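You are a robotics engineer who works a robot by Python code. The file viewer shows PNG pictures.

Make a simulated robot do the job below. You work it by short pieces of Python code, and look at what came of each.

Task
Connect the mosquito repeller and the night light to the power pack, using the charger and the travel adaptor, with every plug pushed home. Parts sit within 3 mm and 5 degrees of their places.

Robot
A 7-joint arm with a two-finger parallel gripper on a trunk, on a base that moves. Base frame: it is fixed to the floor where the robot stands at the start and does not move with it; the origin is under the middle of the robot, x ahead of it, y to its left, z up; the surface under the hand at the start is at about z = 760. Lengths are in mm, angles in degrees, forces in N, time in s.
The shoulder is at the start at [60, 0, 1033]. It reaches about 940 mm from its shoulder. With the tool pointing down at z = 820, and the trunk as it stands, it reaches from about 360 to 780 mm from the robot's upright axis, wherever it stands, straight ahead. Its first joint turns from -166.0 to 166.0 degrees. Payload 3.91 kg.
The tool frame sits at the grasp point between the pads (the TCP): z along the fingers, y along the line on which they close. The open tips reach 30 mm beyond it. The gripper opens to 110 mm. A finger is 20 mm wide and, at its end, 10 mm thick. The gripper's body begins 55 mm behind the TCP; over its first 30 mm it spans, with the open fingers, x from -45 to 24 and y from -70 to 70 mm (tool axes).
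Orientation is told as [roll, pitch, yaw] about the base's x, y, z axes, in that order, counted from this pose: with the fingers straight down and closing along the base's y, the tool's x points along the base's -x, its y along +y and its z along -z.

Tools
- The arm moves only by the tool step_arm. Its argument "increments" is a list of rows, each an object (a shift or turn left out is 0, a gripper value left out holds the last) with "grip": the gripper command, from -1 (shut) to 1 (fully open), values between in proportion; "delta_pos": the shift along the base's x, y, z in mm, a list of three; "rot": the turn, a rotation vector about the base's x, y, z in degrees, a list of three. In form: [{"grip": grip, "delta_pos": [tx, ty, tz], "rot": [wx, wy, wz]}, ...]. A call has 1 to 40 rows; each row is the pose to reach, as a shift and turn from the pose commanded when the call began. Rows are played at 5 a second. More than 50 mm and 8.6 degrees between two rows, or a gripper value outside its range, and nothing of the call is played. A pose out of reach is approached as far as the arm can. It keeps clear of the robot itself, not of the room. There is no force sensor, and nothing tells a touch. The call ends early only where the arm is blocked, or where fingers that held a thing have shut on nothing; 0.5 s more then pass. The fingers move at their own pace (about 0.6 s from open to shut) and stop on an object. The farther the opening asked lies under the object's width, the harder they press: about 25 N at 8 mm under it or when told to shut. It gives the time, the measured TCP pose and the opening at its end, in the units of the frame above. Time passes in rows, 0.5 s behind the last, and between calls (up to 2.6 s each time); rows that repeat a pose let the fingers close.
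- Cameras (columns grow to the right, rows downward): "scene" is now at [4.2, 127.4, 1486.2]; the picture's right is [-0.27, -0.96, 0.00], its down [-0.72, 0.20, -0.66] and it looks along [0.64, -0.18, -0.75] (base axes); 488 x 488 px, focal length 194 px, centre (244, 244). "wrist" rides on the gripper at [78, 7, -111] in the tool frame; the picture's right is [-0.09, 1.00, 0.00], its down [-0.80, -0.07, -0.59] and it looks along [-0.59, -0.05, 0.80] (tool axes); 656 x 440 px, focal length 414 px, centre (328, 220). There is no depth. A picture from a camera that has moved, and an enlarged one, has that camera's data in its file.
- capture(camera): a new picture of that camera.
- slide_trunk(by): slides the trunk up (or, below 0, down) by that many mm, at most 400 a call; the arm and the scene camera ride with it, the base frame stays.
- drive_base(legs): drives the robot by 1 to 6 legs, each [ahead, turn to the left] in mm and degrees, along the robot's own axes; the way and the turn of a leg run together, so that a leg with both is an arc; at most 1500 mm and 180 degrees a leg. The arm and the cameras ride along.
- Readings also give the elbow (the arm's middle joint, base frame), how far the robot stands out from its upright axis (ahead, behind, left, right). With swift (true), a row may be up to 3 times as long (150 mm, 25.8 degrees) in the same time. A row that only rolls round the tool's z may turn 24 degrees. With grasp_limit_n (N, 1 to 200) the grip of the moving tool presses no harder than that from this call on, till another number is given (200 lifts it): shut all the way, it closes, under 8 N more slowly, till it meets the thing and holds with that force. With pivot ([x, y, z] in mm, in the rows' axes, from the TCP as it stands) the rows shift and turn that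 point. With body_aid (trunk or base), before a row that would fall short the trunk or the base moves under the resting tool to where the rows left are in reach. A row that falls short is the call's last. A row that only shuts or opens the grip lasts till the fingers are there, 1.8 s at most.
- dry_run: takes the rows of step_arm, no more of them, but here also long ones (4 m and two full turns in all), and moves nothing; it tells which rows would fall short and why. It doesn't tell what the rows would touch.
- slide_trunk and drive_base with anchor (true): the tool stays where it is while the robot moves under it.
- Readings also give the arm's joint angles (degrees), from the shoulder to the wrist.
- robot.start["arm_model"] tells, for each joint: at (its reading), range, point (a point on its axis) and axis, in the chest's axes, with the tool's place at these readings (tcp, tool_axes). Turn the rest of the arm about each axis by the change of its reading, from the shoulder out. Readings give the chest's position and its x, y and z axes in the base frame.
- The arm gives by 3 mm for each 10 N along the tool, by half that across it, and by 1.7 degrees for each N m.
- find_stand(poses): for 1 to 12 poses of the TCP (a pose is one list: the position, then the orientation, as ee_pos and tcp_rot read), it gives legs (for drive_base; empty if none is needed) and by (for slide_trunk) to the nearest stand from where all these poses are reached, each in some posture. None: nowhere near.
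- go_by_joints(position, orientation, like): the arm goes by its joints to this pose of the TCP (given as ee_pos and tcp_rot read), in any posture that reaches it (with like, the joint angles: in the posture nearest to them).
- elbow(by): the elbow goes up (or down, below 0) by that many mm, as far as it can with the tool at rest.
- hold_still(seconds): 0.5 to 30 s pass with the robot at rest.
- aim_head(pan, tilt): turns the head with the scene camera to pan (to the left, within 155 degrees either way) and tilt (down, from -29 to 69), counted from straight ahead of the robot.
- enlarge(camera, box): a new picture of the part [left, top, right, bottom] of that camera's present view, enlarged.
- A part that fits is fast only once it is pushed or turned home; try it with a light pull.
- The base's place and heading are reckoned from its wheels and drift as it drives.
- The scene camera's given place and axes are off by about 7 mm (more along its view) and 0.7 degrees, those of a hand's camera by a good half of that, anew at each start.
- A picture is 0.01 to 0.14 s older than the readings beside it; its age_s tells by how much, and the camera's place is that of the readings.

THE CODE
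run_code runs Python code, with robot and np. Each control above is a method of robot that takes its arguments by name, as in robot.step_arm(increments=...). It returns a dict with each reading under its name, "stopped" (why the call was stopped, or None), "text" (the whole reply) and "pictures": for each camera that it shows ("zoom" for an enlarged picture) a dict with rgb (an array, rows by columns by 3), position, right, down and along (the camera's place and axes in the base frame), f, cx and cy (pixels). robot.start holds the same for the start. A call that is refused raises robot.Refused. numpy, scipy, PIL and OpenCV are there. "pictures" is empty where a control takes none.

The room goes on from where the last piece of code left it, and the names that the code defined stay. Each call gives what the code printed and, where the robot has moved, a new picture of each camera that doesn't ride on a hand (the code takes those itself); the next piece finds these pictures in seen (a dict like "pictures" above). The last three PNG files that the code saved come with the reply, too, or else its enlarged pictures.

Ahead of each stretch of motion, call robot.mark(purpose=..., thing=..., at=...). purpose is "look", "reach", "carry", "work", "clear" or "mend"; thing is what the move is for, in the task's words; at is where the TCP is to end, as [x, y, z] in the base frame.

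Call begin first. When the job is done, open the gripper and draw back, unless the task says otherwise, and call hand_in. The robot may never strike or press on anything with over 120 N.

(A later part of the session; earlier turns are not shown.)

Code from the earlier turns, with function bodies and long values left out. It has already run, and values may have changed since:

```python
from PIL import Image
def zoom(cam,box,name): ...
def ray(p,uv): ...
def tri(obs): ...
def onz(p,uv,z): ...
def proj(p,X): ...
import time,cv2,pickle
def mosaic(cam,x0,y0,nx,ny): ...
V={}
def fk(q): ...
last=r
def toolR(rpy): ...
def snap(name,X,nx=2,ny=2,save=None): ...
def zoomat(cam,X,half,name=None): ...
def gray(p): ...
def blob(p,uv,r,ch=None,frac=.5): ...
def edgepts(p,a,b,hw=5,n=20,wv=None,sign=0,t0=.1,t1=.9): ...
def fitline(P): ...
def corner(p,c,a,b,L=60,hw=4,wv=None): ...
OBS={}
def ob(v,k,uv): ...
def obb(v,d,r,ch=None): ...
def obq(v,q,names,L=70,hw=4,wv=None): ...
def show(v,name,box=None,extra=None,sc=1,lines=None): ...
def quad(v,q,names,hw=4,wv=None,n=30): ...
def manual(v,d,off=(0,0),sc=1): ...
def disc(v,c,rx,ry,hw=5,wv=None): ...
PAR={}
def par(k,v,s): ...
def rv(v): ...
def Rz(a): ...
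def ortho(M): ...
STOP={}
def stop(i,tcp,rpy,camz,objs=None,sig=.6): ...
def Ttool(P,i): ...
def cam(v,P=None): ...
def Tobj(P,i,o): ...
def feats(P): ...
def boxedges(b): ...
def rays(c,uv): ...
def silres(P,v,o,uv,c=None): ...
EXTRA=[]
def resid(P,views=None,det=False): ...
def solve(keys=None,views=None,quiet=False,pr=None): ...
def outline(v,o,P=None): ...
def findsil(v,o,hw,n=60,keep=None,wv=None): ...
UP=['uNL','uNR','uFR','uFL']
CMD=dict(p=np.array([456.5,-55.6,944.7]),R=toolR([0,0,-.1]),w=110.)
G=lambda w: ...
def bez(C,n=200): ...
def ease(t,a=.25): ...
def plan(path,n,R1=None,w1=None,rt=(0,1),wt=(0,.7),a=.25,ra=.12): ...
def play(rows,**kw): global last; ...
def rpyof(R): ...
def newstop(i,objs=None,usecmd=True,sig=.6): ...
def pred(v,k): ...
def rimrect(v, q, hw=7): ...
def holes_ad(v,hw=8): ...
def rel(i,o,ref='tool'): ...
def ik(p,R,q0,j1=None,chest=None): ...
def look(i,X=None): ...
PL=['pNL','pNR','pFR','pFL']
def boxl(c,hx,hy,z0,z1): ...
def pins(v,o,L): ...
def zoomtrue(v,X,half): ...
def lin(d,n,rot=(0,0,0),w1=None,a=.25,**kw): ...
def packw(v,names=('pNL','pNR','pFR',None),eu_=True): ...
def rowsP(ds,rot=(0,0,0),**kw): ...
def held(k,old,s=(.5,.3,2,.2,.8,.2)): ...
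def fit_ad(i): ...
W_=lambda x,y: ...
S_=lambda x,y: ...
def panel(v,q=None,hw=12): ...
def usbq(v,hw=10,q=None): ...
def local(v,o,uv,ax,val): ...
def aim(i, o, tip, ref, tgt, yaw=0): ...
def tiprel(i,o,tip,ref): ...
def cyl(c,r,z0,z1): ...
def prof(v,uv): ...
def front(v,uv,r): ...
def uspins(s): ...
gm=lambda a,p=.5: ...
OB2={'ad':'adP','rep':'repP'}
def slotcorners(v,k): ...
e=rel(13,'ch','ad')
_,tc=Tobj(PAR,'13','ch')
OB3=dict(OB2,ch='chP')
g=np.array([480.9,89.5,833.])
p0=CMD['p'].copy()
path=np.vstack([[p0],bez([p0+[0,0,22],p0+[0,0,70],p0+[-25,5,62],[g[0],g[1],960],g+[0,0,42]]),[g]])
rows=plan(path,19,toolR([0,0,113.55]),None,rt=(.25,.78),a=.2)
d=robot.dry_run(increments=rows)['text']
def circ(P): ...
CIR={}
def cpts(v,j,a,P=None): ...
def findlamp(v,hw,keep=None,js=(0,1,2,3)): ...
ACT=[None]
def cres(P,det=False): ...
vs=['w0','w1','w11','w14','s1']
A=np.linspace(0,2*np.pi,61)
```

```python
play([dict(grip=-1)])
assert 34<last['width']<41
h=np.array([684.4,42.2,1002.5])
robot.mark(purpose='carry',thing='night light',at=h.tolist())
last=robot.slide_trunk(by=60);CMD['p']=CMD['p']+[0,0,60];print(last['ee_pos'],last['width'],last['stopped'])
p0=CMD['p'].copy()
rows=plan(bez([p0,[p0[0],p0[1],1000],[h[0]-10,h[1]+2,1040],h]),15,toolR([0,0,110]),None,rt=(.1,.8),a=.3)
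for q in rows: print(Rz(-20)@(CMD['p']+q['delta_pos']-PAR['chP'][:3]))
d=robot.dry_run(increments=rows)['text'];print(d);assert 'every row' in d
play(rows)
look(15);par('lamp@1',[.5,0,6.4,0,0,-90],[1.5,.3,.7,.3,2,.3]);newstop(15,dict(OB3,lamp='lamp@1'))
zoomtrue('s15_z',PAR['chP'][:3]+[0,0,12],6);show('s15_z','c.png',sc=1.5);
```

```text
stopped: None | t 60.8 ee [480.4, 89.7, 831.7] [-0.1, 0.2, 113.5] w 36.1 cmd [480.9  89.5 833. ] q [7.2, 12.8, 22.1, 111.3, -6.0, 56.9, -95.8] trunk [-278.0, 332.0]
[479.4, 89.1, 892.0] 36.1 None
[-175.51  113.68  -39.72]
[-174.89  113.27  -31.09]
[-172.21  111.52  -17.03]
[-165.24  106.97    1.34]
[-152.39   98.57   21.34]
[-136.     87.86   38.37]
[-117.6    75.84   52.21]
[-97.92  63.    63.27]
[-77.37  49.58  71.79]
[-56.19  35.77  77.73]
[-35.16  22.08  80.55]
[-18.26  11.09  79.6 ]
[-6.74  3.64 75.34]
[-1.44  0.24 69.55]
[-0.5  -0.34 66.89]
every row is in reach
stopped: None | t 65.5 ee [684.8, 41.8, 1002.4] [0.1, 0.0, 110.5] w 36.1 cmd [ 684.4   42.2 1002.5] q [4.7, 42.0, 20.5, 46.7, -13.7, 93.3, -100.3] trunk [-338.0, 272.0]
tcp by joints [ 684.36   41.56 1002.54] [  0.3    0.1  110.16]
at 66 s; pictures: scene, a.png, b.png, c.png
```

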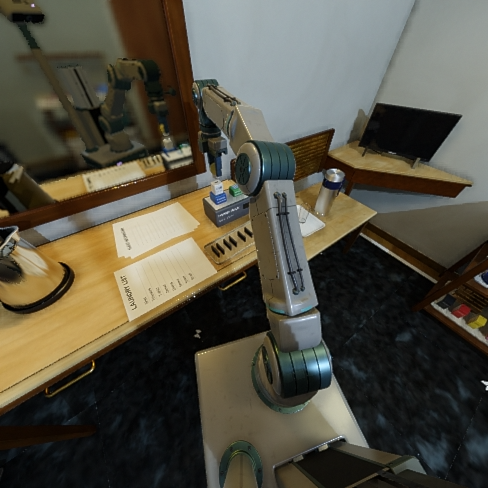

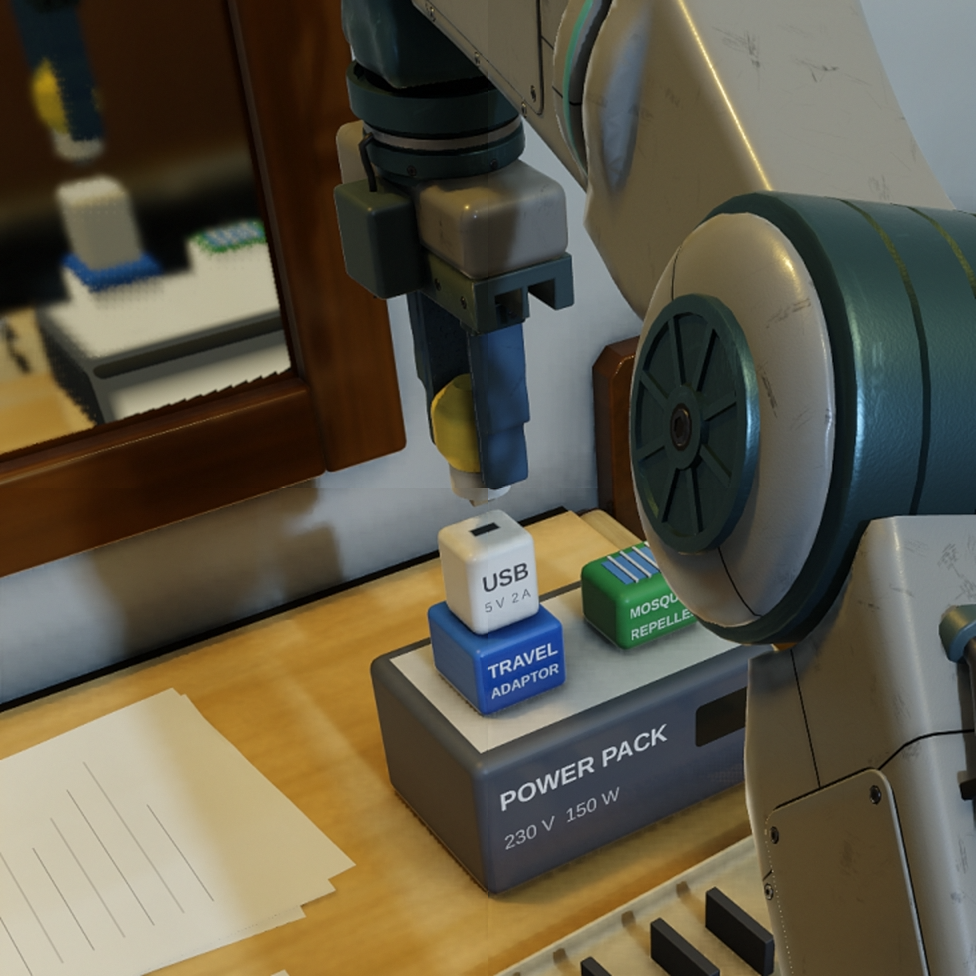

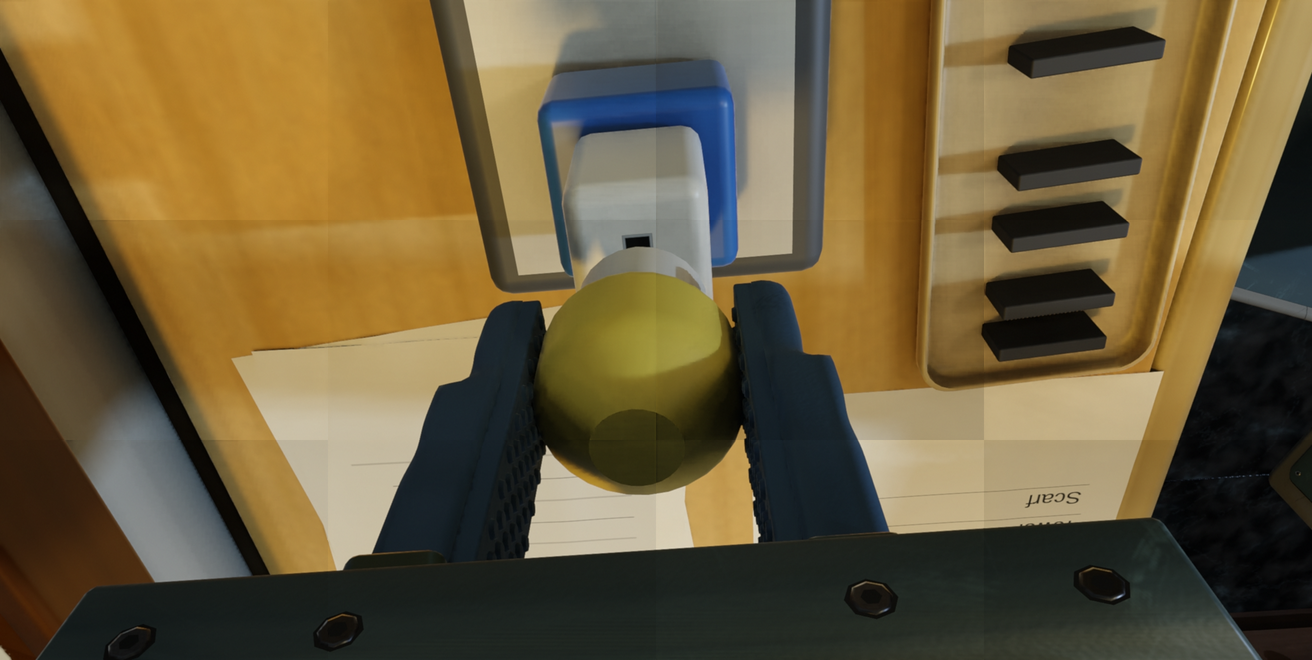

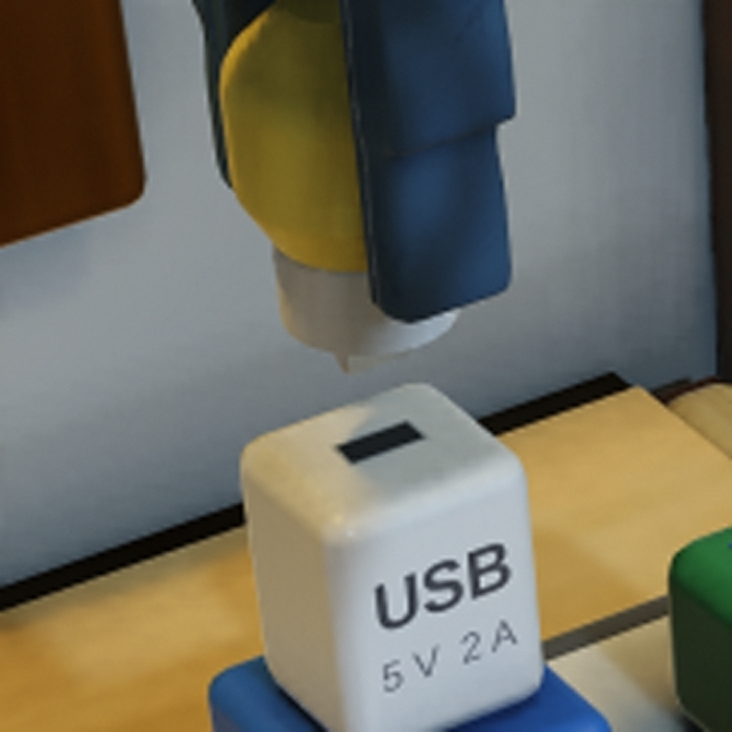

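```python
w=V['w15'];vs=['w15','s15','s15_z'];ACT[0]=vs
ob('w15','pNL',corner(w,(1585,508),(1592,10),(1480,515),450,5));ob('w15','pFL',corner(w,(1035,553),(918,10),(1125,546),450,5))
obq('s15',[pred('s15',k) for k in PL],['pNL',None,None,'pFL'],35,4)
ob('s15_z','usb',blob(V['s15_z'],(380/1.5,443/1.5),40,0))
ls=[fitline(edgepts(w,a,b,3,10,(1,.3,0),0,.2,.8)) for a,b in(((1251,475),(1299,472)),((1251,476),(1253,496)),((1299,473),(1301,493)))]
for k,l in (('uNL',ls[1]),('uFL',ls[2])): x=np.cross(ls[0],l);ob('w15',k,x[:2]/x[2]);print(k,OBS['w15',k],pred('w15',k))
par('chP',list(PAR['adP'][:3]+[0,0,46])+[0,0,200],[.3,.3,.5,.1,.1,.15])
findlamp('w15',10,keep=lambda q:1095<q[0]<1450)
solve(['t15','z15','lamp@1','chP'],views=vs,quiet=True)
findlamp('w15',6,keep=lambda q:1095<q[0]<1450);findsil('w15','ch',6,80,keep=lambda q:q[1]<520,wv=(1,0,0))
solve(['t15','z15','lamp@1','chP'],views=vs)
print('ch on ad',rel(15,'ch','ad'));print(rel(15,'lamp','ch'),'tip',tiprel(15,'lamp',[0,0,-61],'ch'))
# average a few pictures against the grain
zz=[zoomtrue('s15_y',PAR['chP'][:3]+[0,0,9],3)['rgb'].astype(float) for _ in range(6)];V['s15_y']['rgb']=np.clip((np.mean(zz,0)-50)*2.6,0,255).astype(np.uint8)
L=boxl([0,0],2.25,6,-50,-62)
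Image.fromarray(np.hstack([show('s15_y',None,sc=1.5),show('s15_y',None,sc=1.5,lines=pins('s15_y','lamp',L)+[cpts('s15_y',3,A)],extra=[pred('s15_y',k) for k in UP])])).save('a.png')
Image.fromarray(np.hstack([show('w14',None,[1050,440,1500,1010],sc=1.6),show('w15',None,[1050,440,1500,1010],sc=1.6)])).save('b.png')
# turn of the lamp from the facets of its base
def facet(v,j,lim):
    a=np.radians(np.arange(lim[0],lim[1],.5));Q=cpts(v,j,a);Q2=cpts(v,j,a+.01);r,z=circ(PAR)[j];X=[]
    for q,q2 in zip(Q,Q2):
        t=(q2-q)/np.linalg.norm(q2-q);X.append(local(v,'lamp',edgepts(V[v],q-t,q+t,4,1,None,0,.5,.5)[0],2,z))
    X=np.array(X);th=np.unwrap(np.arctan2(X[:,1],X[:,0]));rr=np.hypot(X[:,0],X[:,1]);rr-=np.polyval(np.polyfit(th,rr,3),th)
    c={n:np.mean(rr*np.exp(1j*n*th)) for n in(16,20,24,28,32)};n=max(c,key=lambda n:abs(c[n]));return n,round(2*abs(c[n]),3),round(np.degrees(np.angle(c[n]))/n,2)
for v in('w14','w15'): print(v,facet(v,3,(-150,-30)),facet(v,2,(-130,-50)),facet(v,1,(40,140)))
```

```text
uNL [1250.22  476.37] [1253.38  474.38]
uFL [1298.21  472.49] [1302.22  470.48]
cost 35.8 205
t15 [ 683.85   41.44 1002.83   -0.07   -0.07   -0.07] +- [0.24 0.2  0.28 0.07 0.08 0.06]
z15 [1346.41] +- [0.14]
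lamp@1 [  0.52  -0.15   6.62   0.22  -0.4  -90.  ] +- [0.13 0.05 0.17 0.12 0.11 0.3 ]
chP [684.31  42.54 935.91  -0.07   0.07 200.01] +- [0.15 0.08 0.16 0.09 0.09 0.14]
{}
ch on ad (array([-0.4 , -0.02, 45.72]), array([ 0.06, -0.11, -0.07]))
(array([ 0.75,  0.39, 73.55]), array([  -0.32,   -0.25, -179.69])) tip [ 1.02  0.06 12.55]
w14 (24, np.float64(0.05), np.float64(-0.33)) (28, np.float64(0.036), np.float64(0.8)) (28, np.float64(0.032), np.float64(-0.05))
w15 (24, np.float64(0.044), np.float64(-0.22)) (28, np.float64(0.053), np.float64(-0.18)) (28, np.float64(0.032), np.float64(0.09))
at 66 s; pictures: a.png, b.png
```

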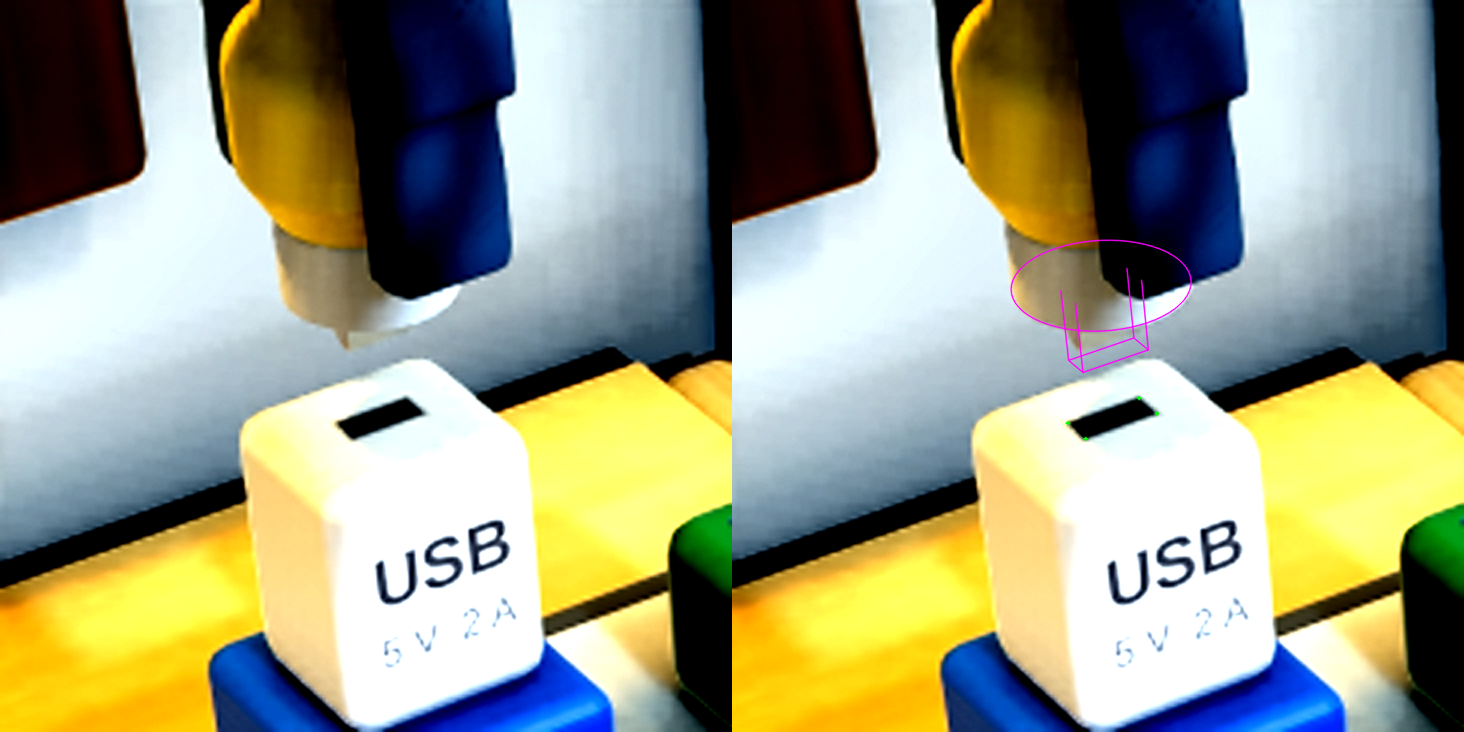

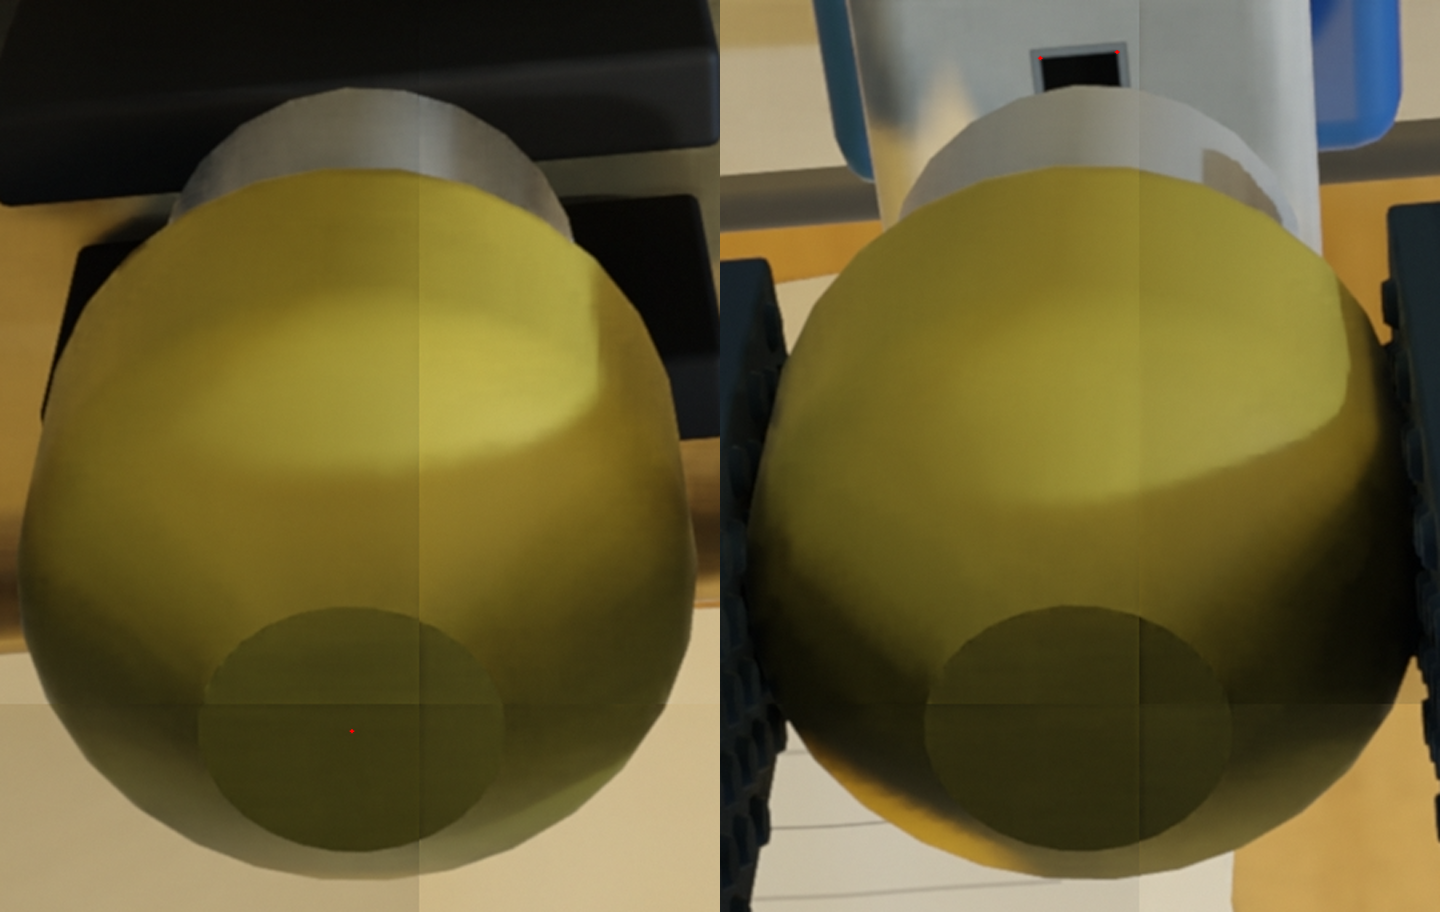

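```python
robot.mark(purpose='work',thing='night light',at=[684.9,42.2,979.3])
play(rowsP([[.55,-.15,z] for z in (-2.5,-7,-11,-13.5,-15.5,-17.5,-20)],[-.2,-.1,-.2]))
look(16);held('lamp@2','lamp@1',(.7,.3,1,.2,2,.2));newstop(16,dict(OB3,lamp='lamp@2'),False)
def fit_lamp(i):
    w,s,z=f'w{i}',f's{i}',f's{i}_z';vs=[w,s,z];ACT[0]=vs
    zoomtrue(z,PAR['chP'][:3]+[0,0,12],7)
    obq(s,[pred(s,k) for k in PL],['pNL',None,None,'pFL'],35,4)
    keys=[f't{i}',f'z{i}',STOP[str(i)]['objs']['lamp']]
    for hw in (14,4):
        P_=[pred(w,k) for k in PL]
        ob(w,'pNL',corner(V[w],P_[0],P_[1],P_[0]+(P_[3]-P_[0])*.15,400,hw));ob(w,'pFL',corner(V[w],P_[3],P_[2],P_[3]+(P_[0]-P_[3])*.14,400,hw))
        findlamp(w,min(hw,8),keep=lambda q:1095<q[0]<1450,js=(0,1,2));findsil(w,'ch',hw,80,keep=lambda q:q[1]<520,wv=(1,0,0))
        solve(keys,views=vs,quiet=hw>4)
    print('lamp on charger',rel(i,'lamp','ch'))
    Image.fromarray(np.hstack([show(z,None,sc=1.5),show(z,None,sc=1.5,lines=[cpts(z,3,A)])])).save('c.png')
fit_lamp(16)
```

```text
stopped: None | t 67.2 ee [683.8, 42.6, 983.6] [-0.2, 0.4, 109.8] w 36.1 cmd [684.97  42.25 982.5 ] q [5.2, 41.3, 20.4, 51.2, -13.7, 89.1, -99.2] trunk [-338.0, 272.0]
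tcp by joints [684.75  42.58 984.53] [ -0.27   0.52 109.81]
cost 8.1 163
t16 [684.4   42.45 984.11  -0.08   0.02  -0.03] +- [0.11 0.15 0.27 0.07 0.06 0.05]
z16 [1346.61] +- [0.15]
lamp@2 [  0.61  -0.15   6.45   0.28  -0.59 -90.  ] +- [0.14 0.05 0.18 0.15 0.16 0.2 ]
{}
lamp on charger (array([-0.1 , -0.51, 54.65]), array([ -0.12,  -0.01, 179.77]))
at 67 s; pictures: scene, a.png, b.png, c.png
```

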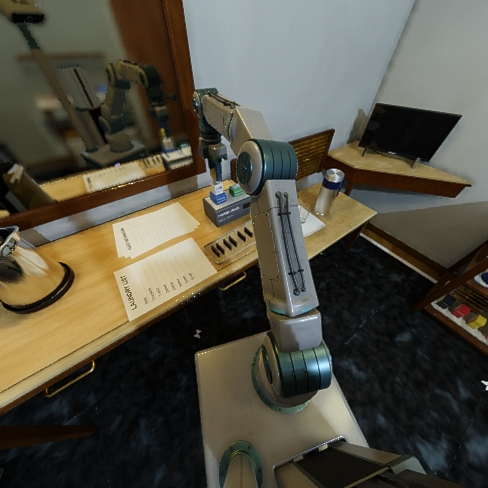

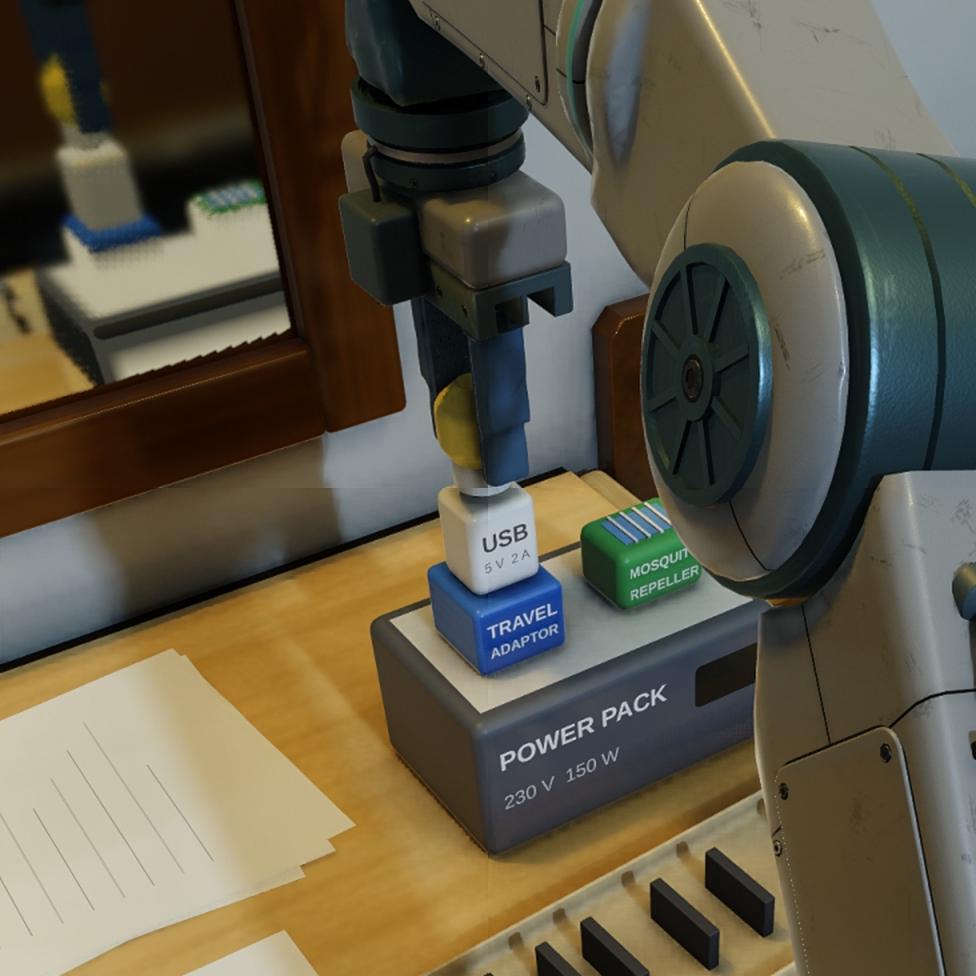

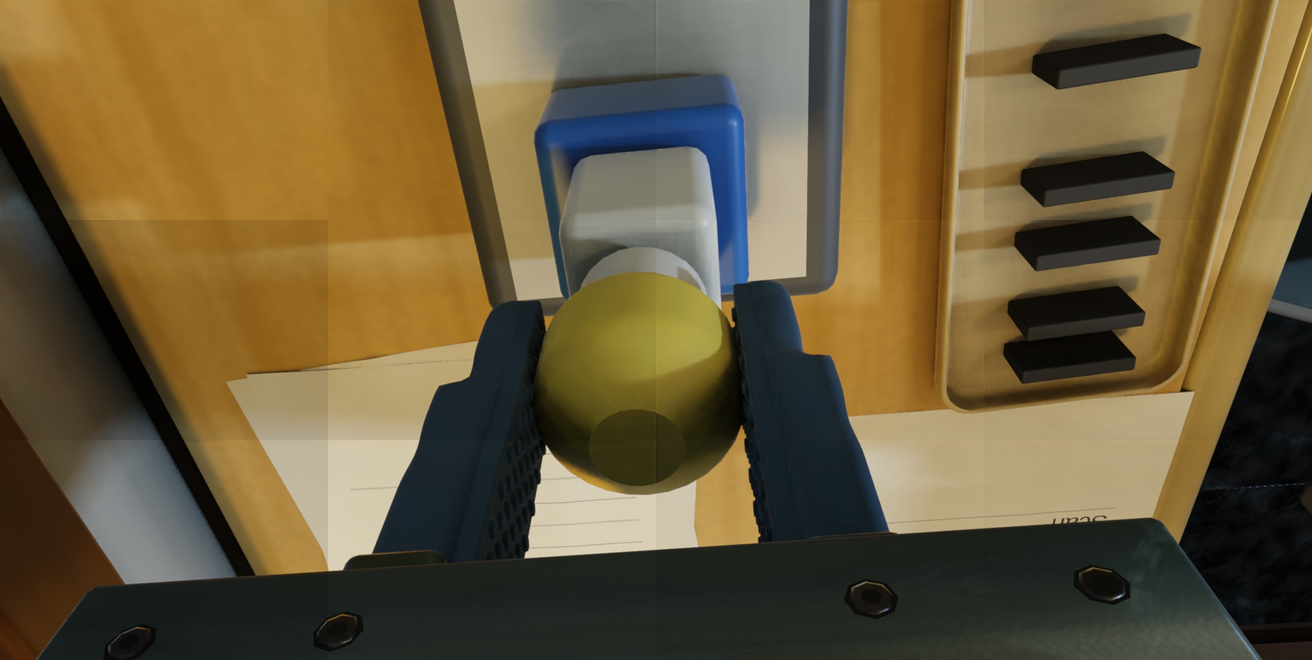

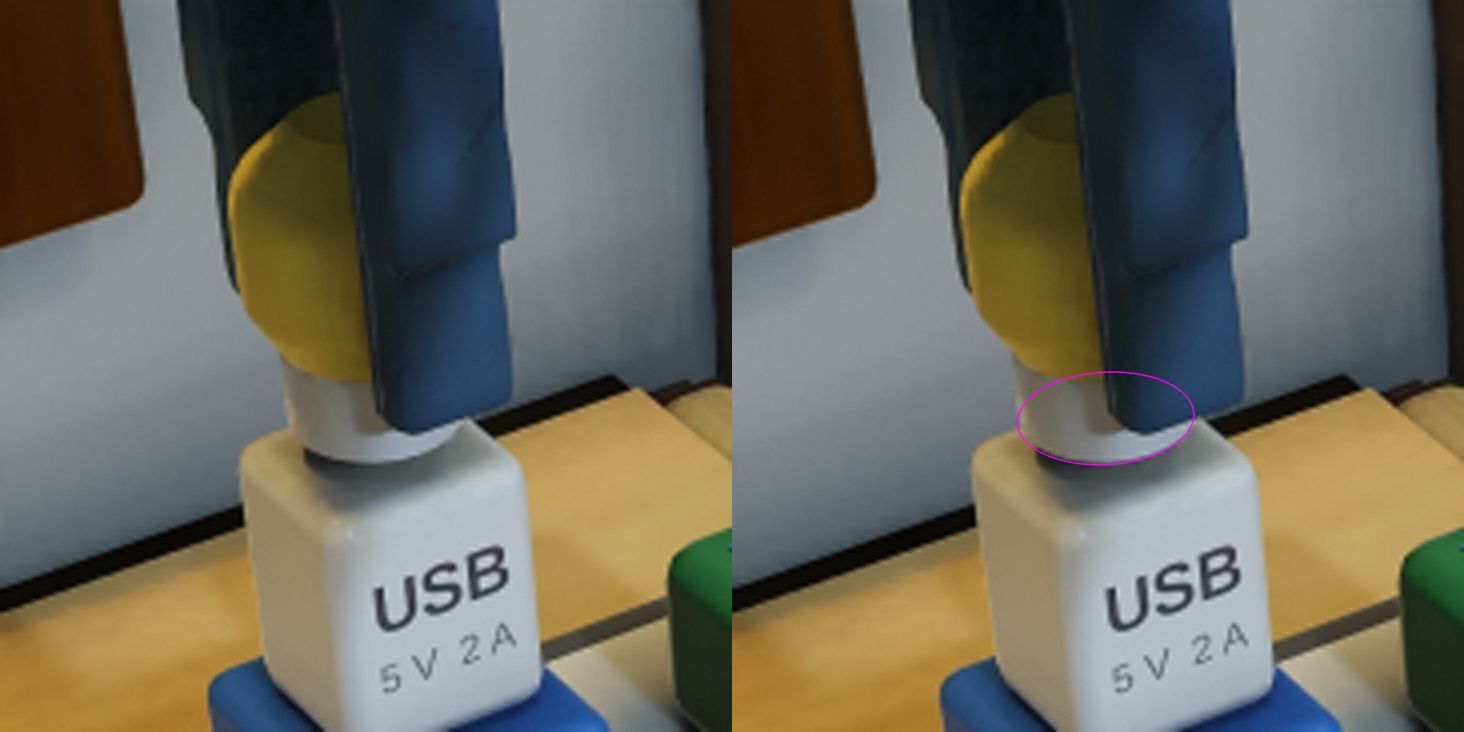

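```python
lin([0,-.15,972.5-CMD['p'][2]],5)
if last['ee_pos'][2]<980.8 and not last['stopped']:
    lin([0,0,981.5-CMD['p'][2]],5)
look(17);held('lamp@3','lamp@2',(.7,.3,1.5,.2,2,.2));newstop(17,dict(OB3,lamp='lamp@3'),False);fit_lamp(17)
```

```text
stopped: None | t 68.5 ee [683.2, 41.9, 978.0] [-0.6, 0.4, 109.9] w 36.1 cmd [685.02  42.11 972.5 ] q [5.6, 40.8, 20.5, 53.0, -13.5, 87.4, -99.2] trunk [-338.0, 272.0]
stopped: None | t 69.9 ee [683.7, 42.3, 977.8] [0.2, 0.2, 110.0] w 36.1 cmd [685.02  42.11 981.5 ] q [5.3, 41.5, 20.4, 51.5, -13.6, 88.9, -99.3] trunk [-338.0, 272.0]
tcp by joints [685.07  41.02 977.99] [  0.17   0.37 109.7 ]
cost 18.5 161
t17 [684.58  41.94 978.41   0.12  -0.28   0.27] +- [0.11 0.15 0.26 0.08 0.06 0.06]
z17 [1346.21] +- [0.15]
lamp@3 [  0.57  -0.16   6.45   0.31  -0.7  -90.  ] +- [0.14 0.05 0.18 0.15 0.16 0.2 ]
{}
lamp on charger (array([-0.12,  0.1 , 48.96]), array([  -0.51,   -0.11, -179.83]))
at 70 s; pictures: scene, a.png, b.png, c.png
```

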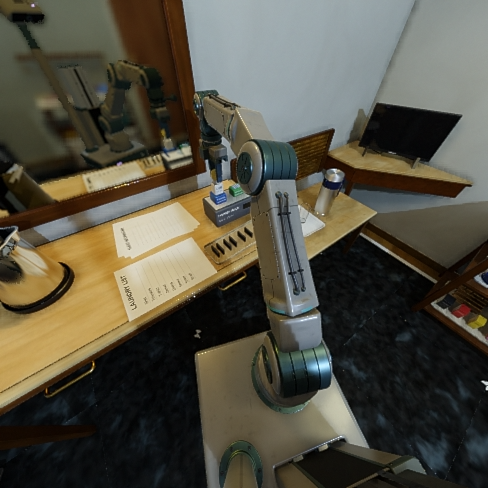

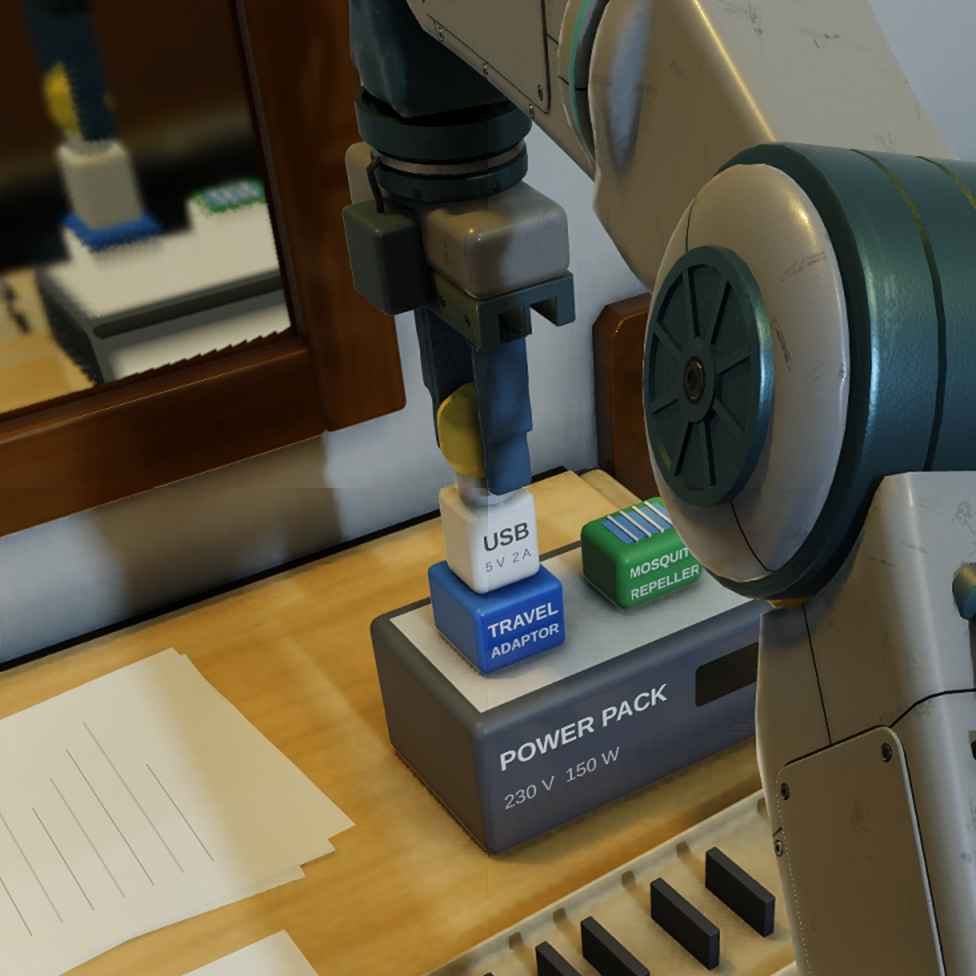

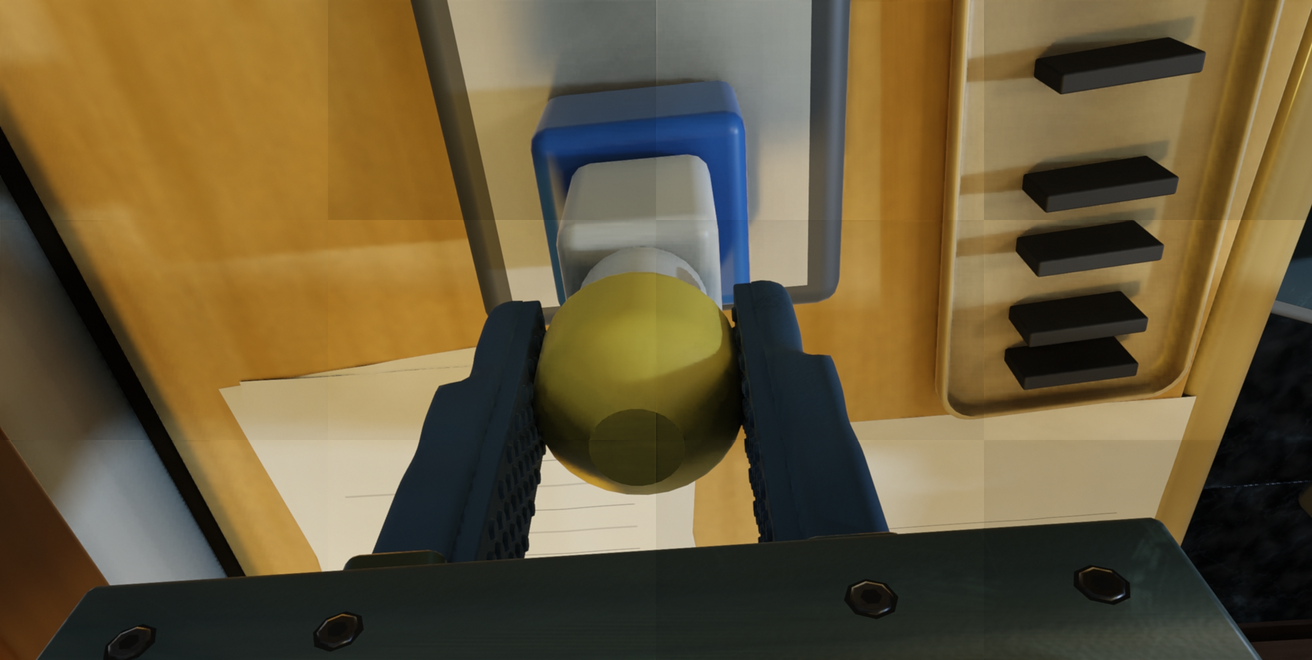

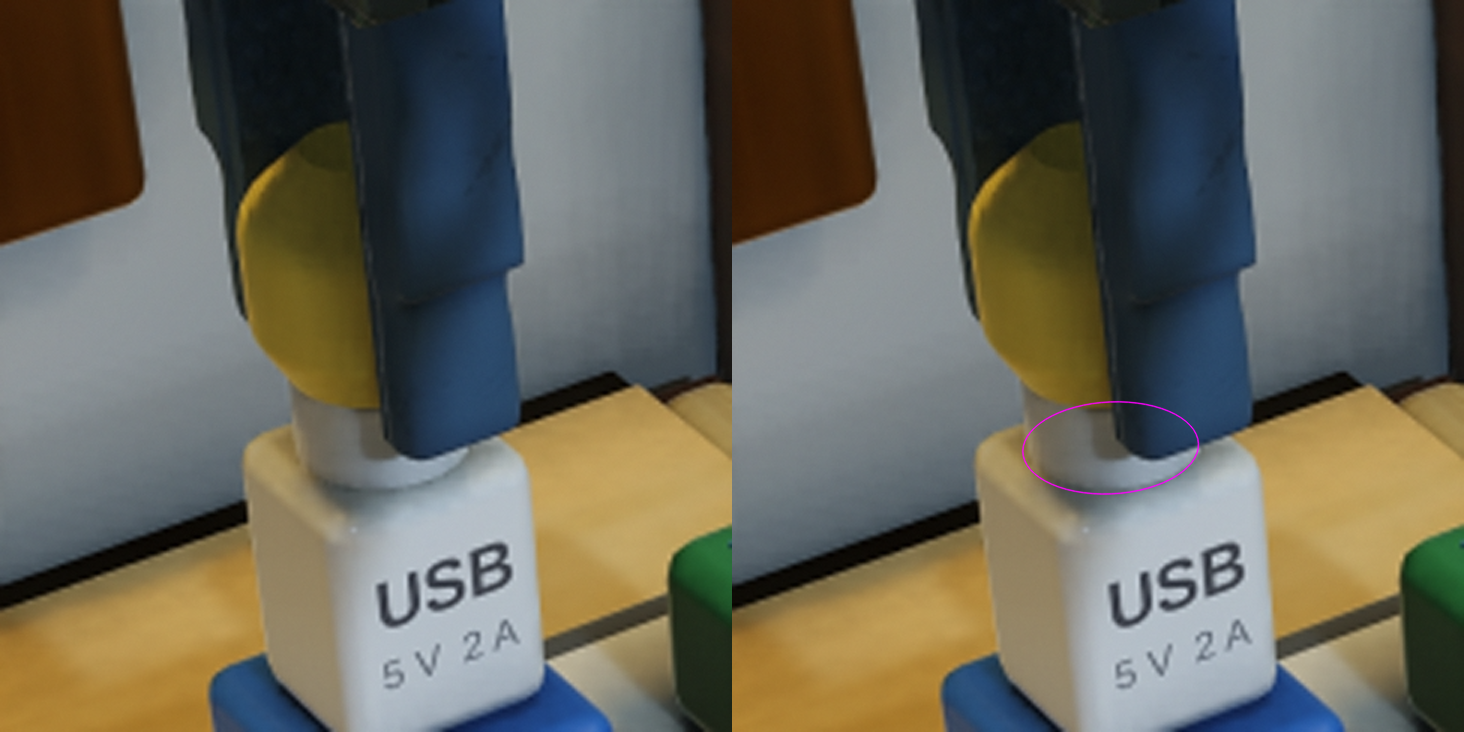

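```python
e=np.array([560,20,1075.])
robot.mark(purpose='clear',thing='night light',at=e.tolist())
play([dict(delta_pos=[0,0,-2.5],grip=1),dict(delta_pos=[0,0,-2.5],grip=1)])
assert last['width']>80
p0=CMD['p'].copy()
rows=plan(np.vstack([[p0],bez([p0+[0,0,30],p0+[0,0,85],e])]),11)
for q in rows: print(CMD['p']+q['delta_pos'])
d=robot.dry_run(increments=rows)['text'];print(d);assert 'every row' in d
play(rows)
par('lampP',list(PAR['chP'][:3]+[0,0,49.5])+[0,0,20],[1,1,2,.3,.3,.2])
look(18,np.array([695,5,900.]));newstop(18,dict(OB3,lamp='lampP'))
zoomtrue('s18_z',np.array([695,5,905.]),26)
Image.fromarray(np.hstack([show('s18_z',None,sc=1.6),show('s18_z',None,sc=1.6,lines=[outline('s18_z',o) for o in('ad','ch','rep')]+[cpts('s18_z',j,A) for j in(0,3)],extra=[pred('s18_z',k) for k in PL])])).save('c.png')
```

```text
stopped: None | t 70.9 ee [685.1, 41.4, 977.6] [0.1, 0.3, 109.9] w 110.1 cmd [685.02  42.11 979.  ] q [5.3, 41.5, 20.4, 51.5, -13.6, 88.8, -99.4] trunk [-338.0, 272.0]
[685.02  42.11 983.09]
[685.02  42.11 995.36]
[ 684.55   42.02 1015.54]
[ 675.63   40.45 1035.84]
[ 658.72   37.46 1050.19]
[ 638.66   33.91 1059.67]
[ 617.44   30.16 1066.09]
[ 595.73   26.32 1070.54]
[ 576.03   22.83 1073.35]
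[ 564.01   20.71 1074.63]
[ 560.   20. 1075.]
every row is in reach
stopped: None | t 73.5 ee [558.7, 21.7, 1074.8] [0.1, 0.3, 109.9] w 110.1 cmd [ 560.   20. 1075.] q [13.3, 18.2, 22.0, 73.2, -7.0, 89.8, -102.1] trunk [-338.0, 272.0]
tcp by joints [ 559.2    19.37 1075.38] [ -0.01   0.39 109.79]
at 74 s; pictures: scene, a.png, b.png, c.png
```

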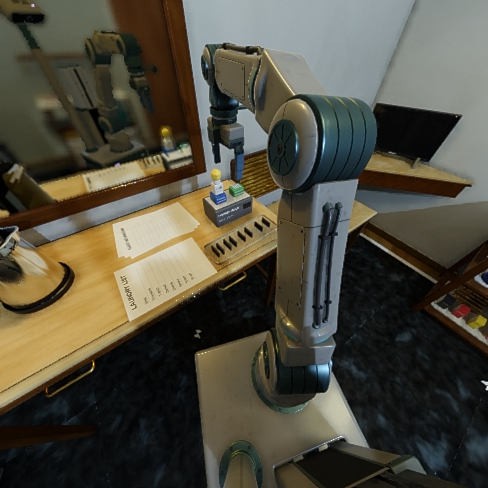

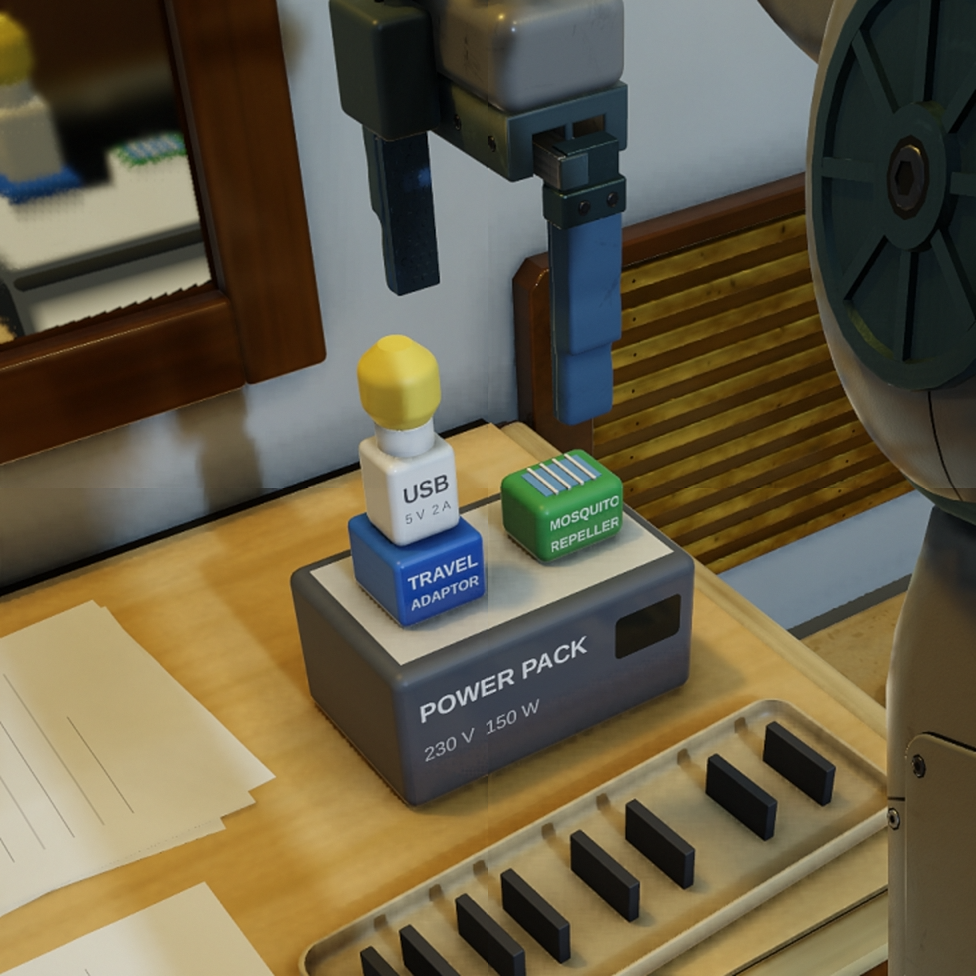

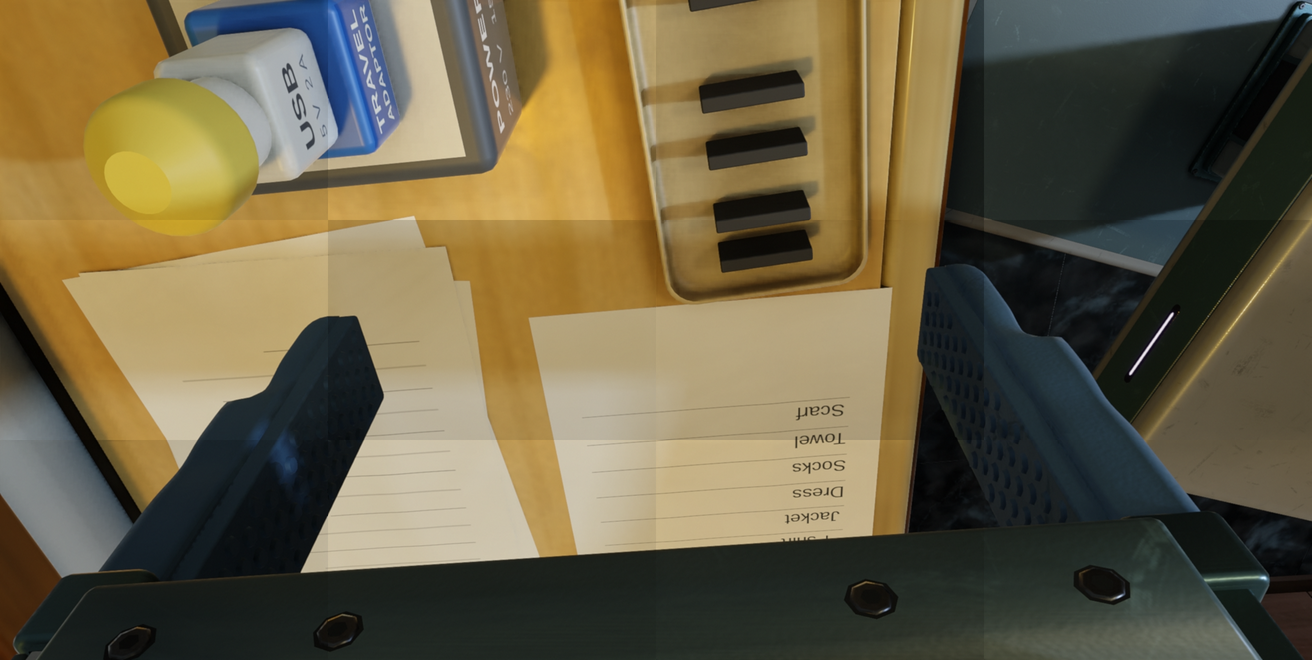

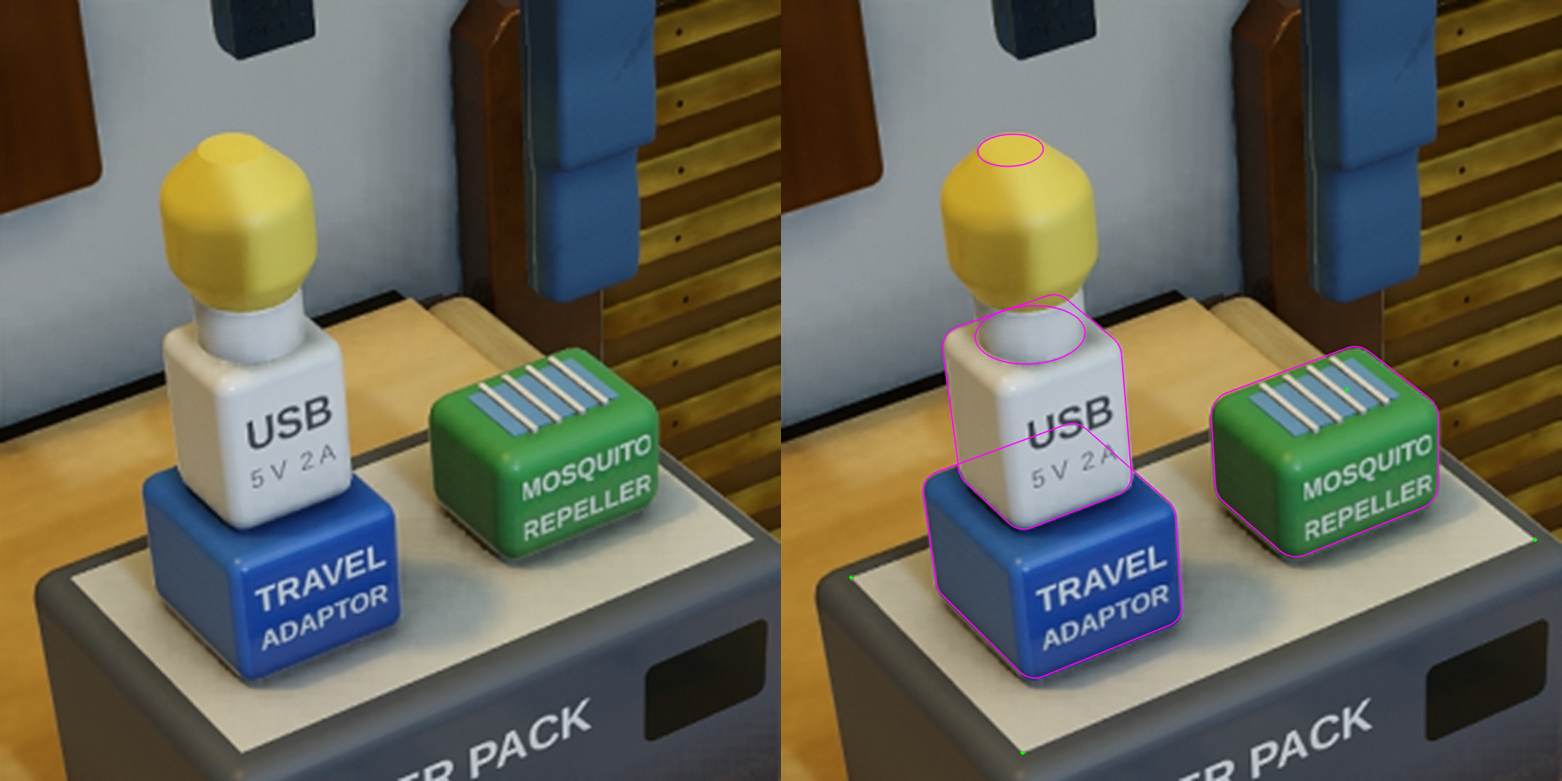

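Request:
hand_in()

```text
Handed in.
```

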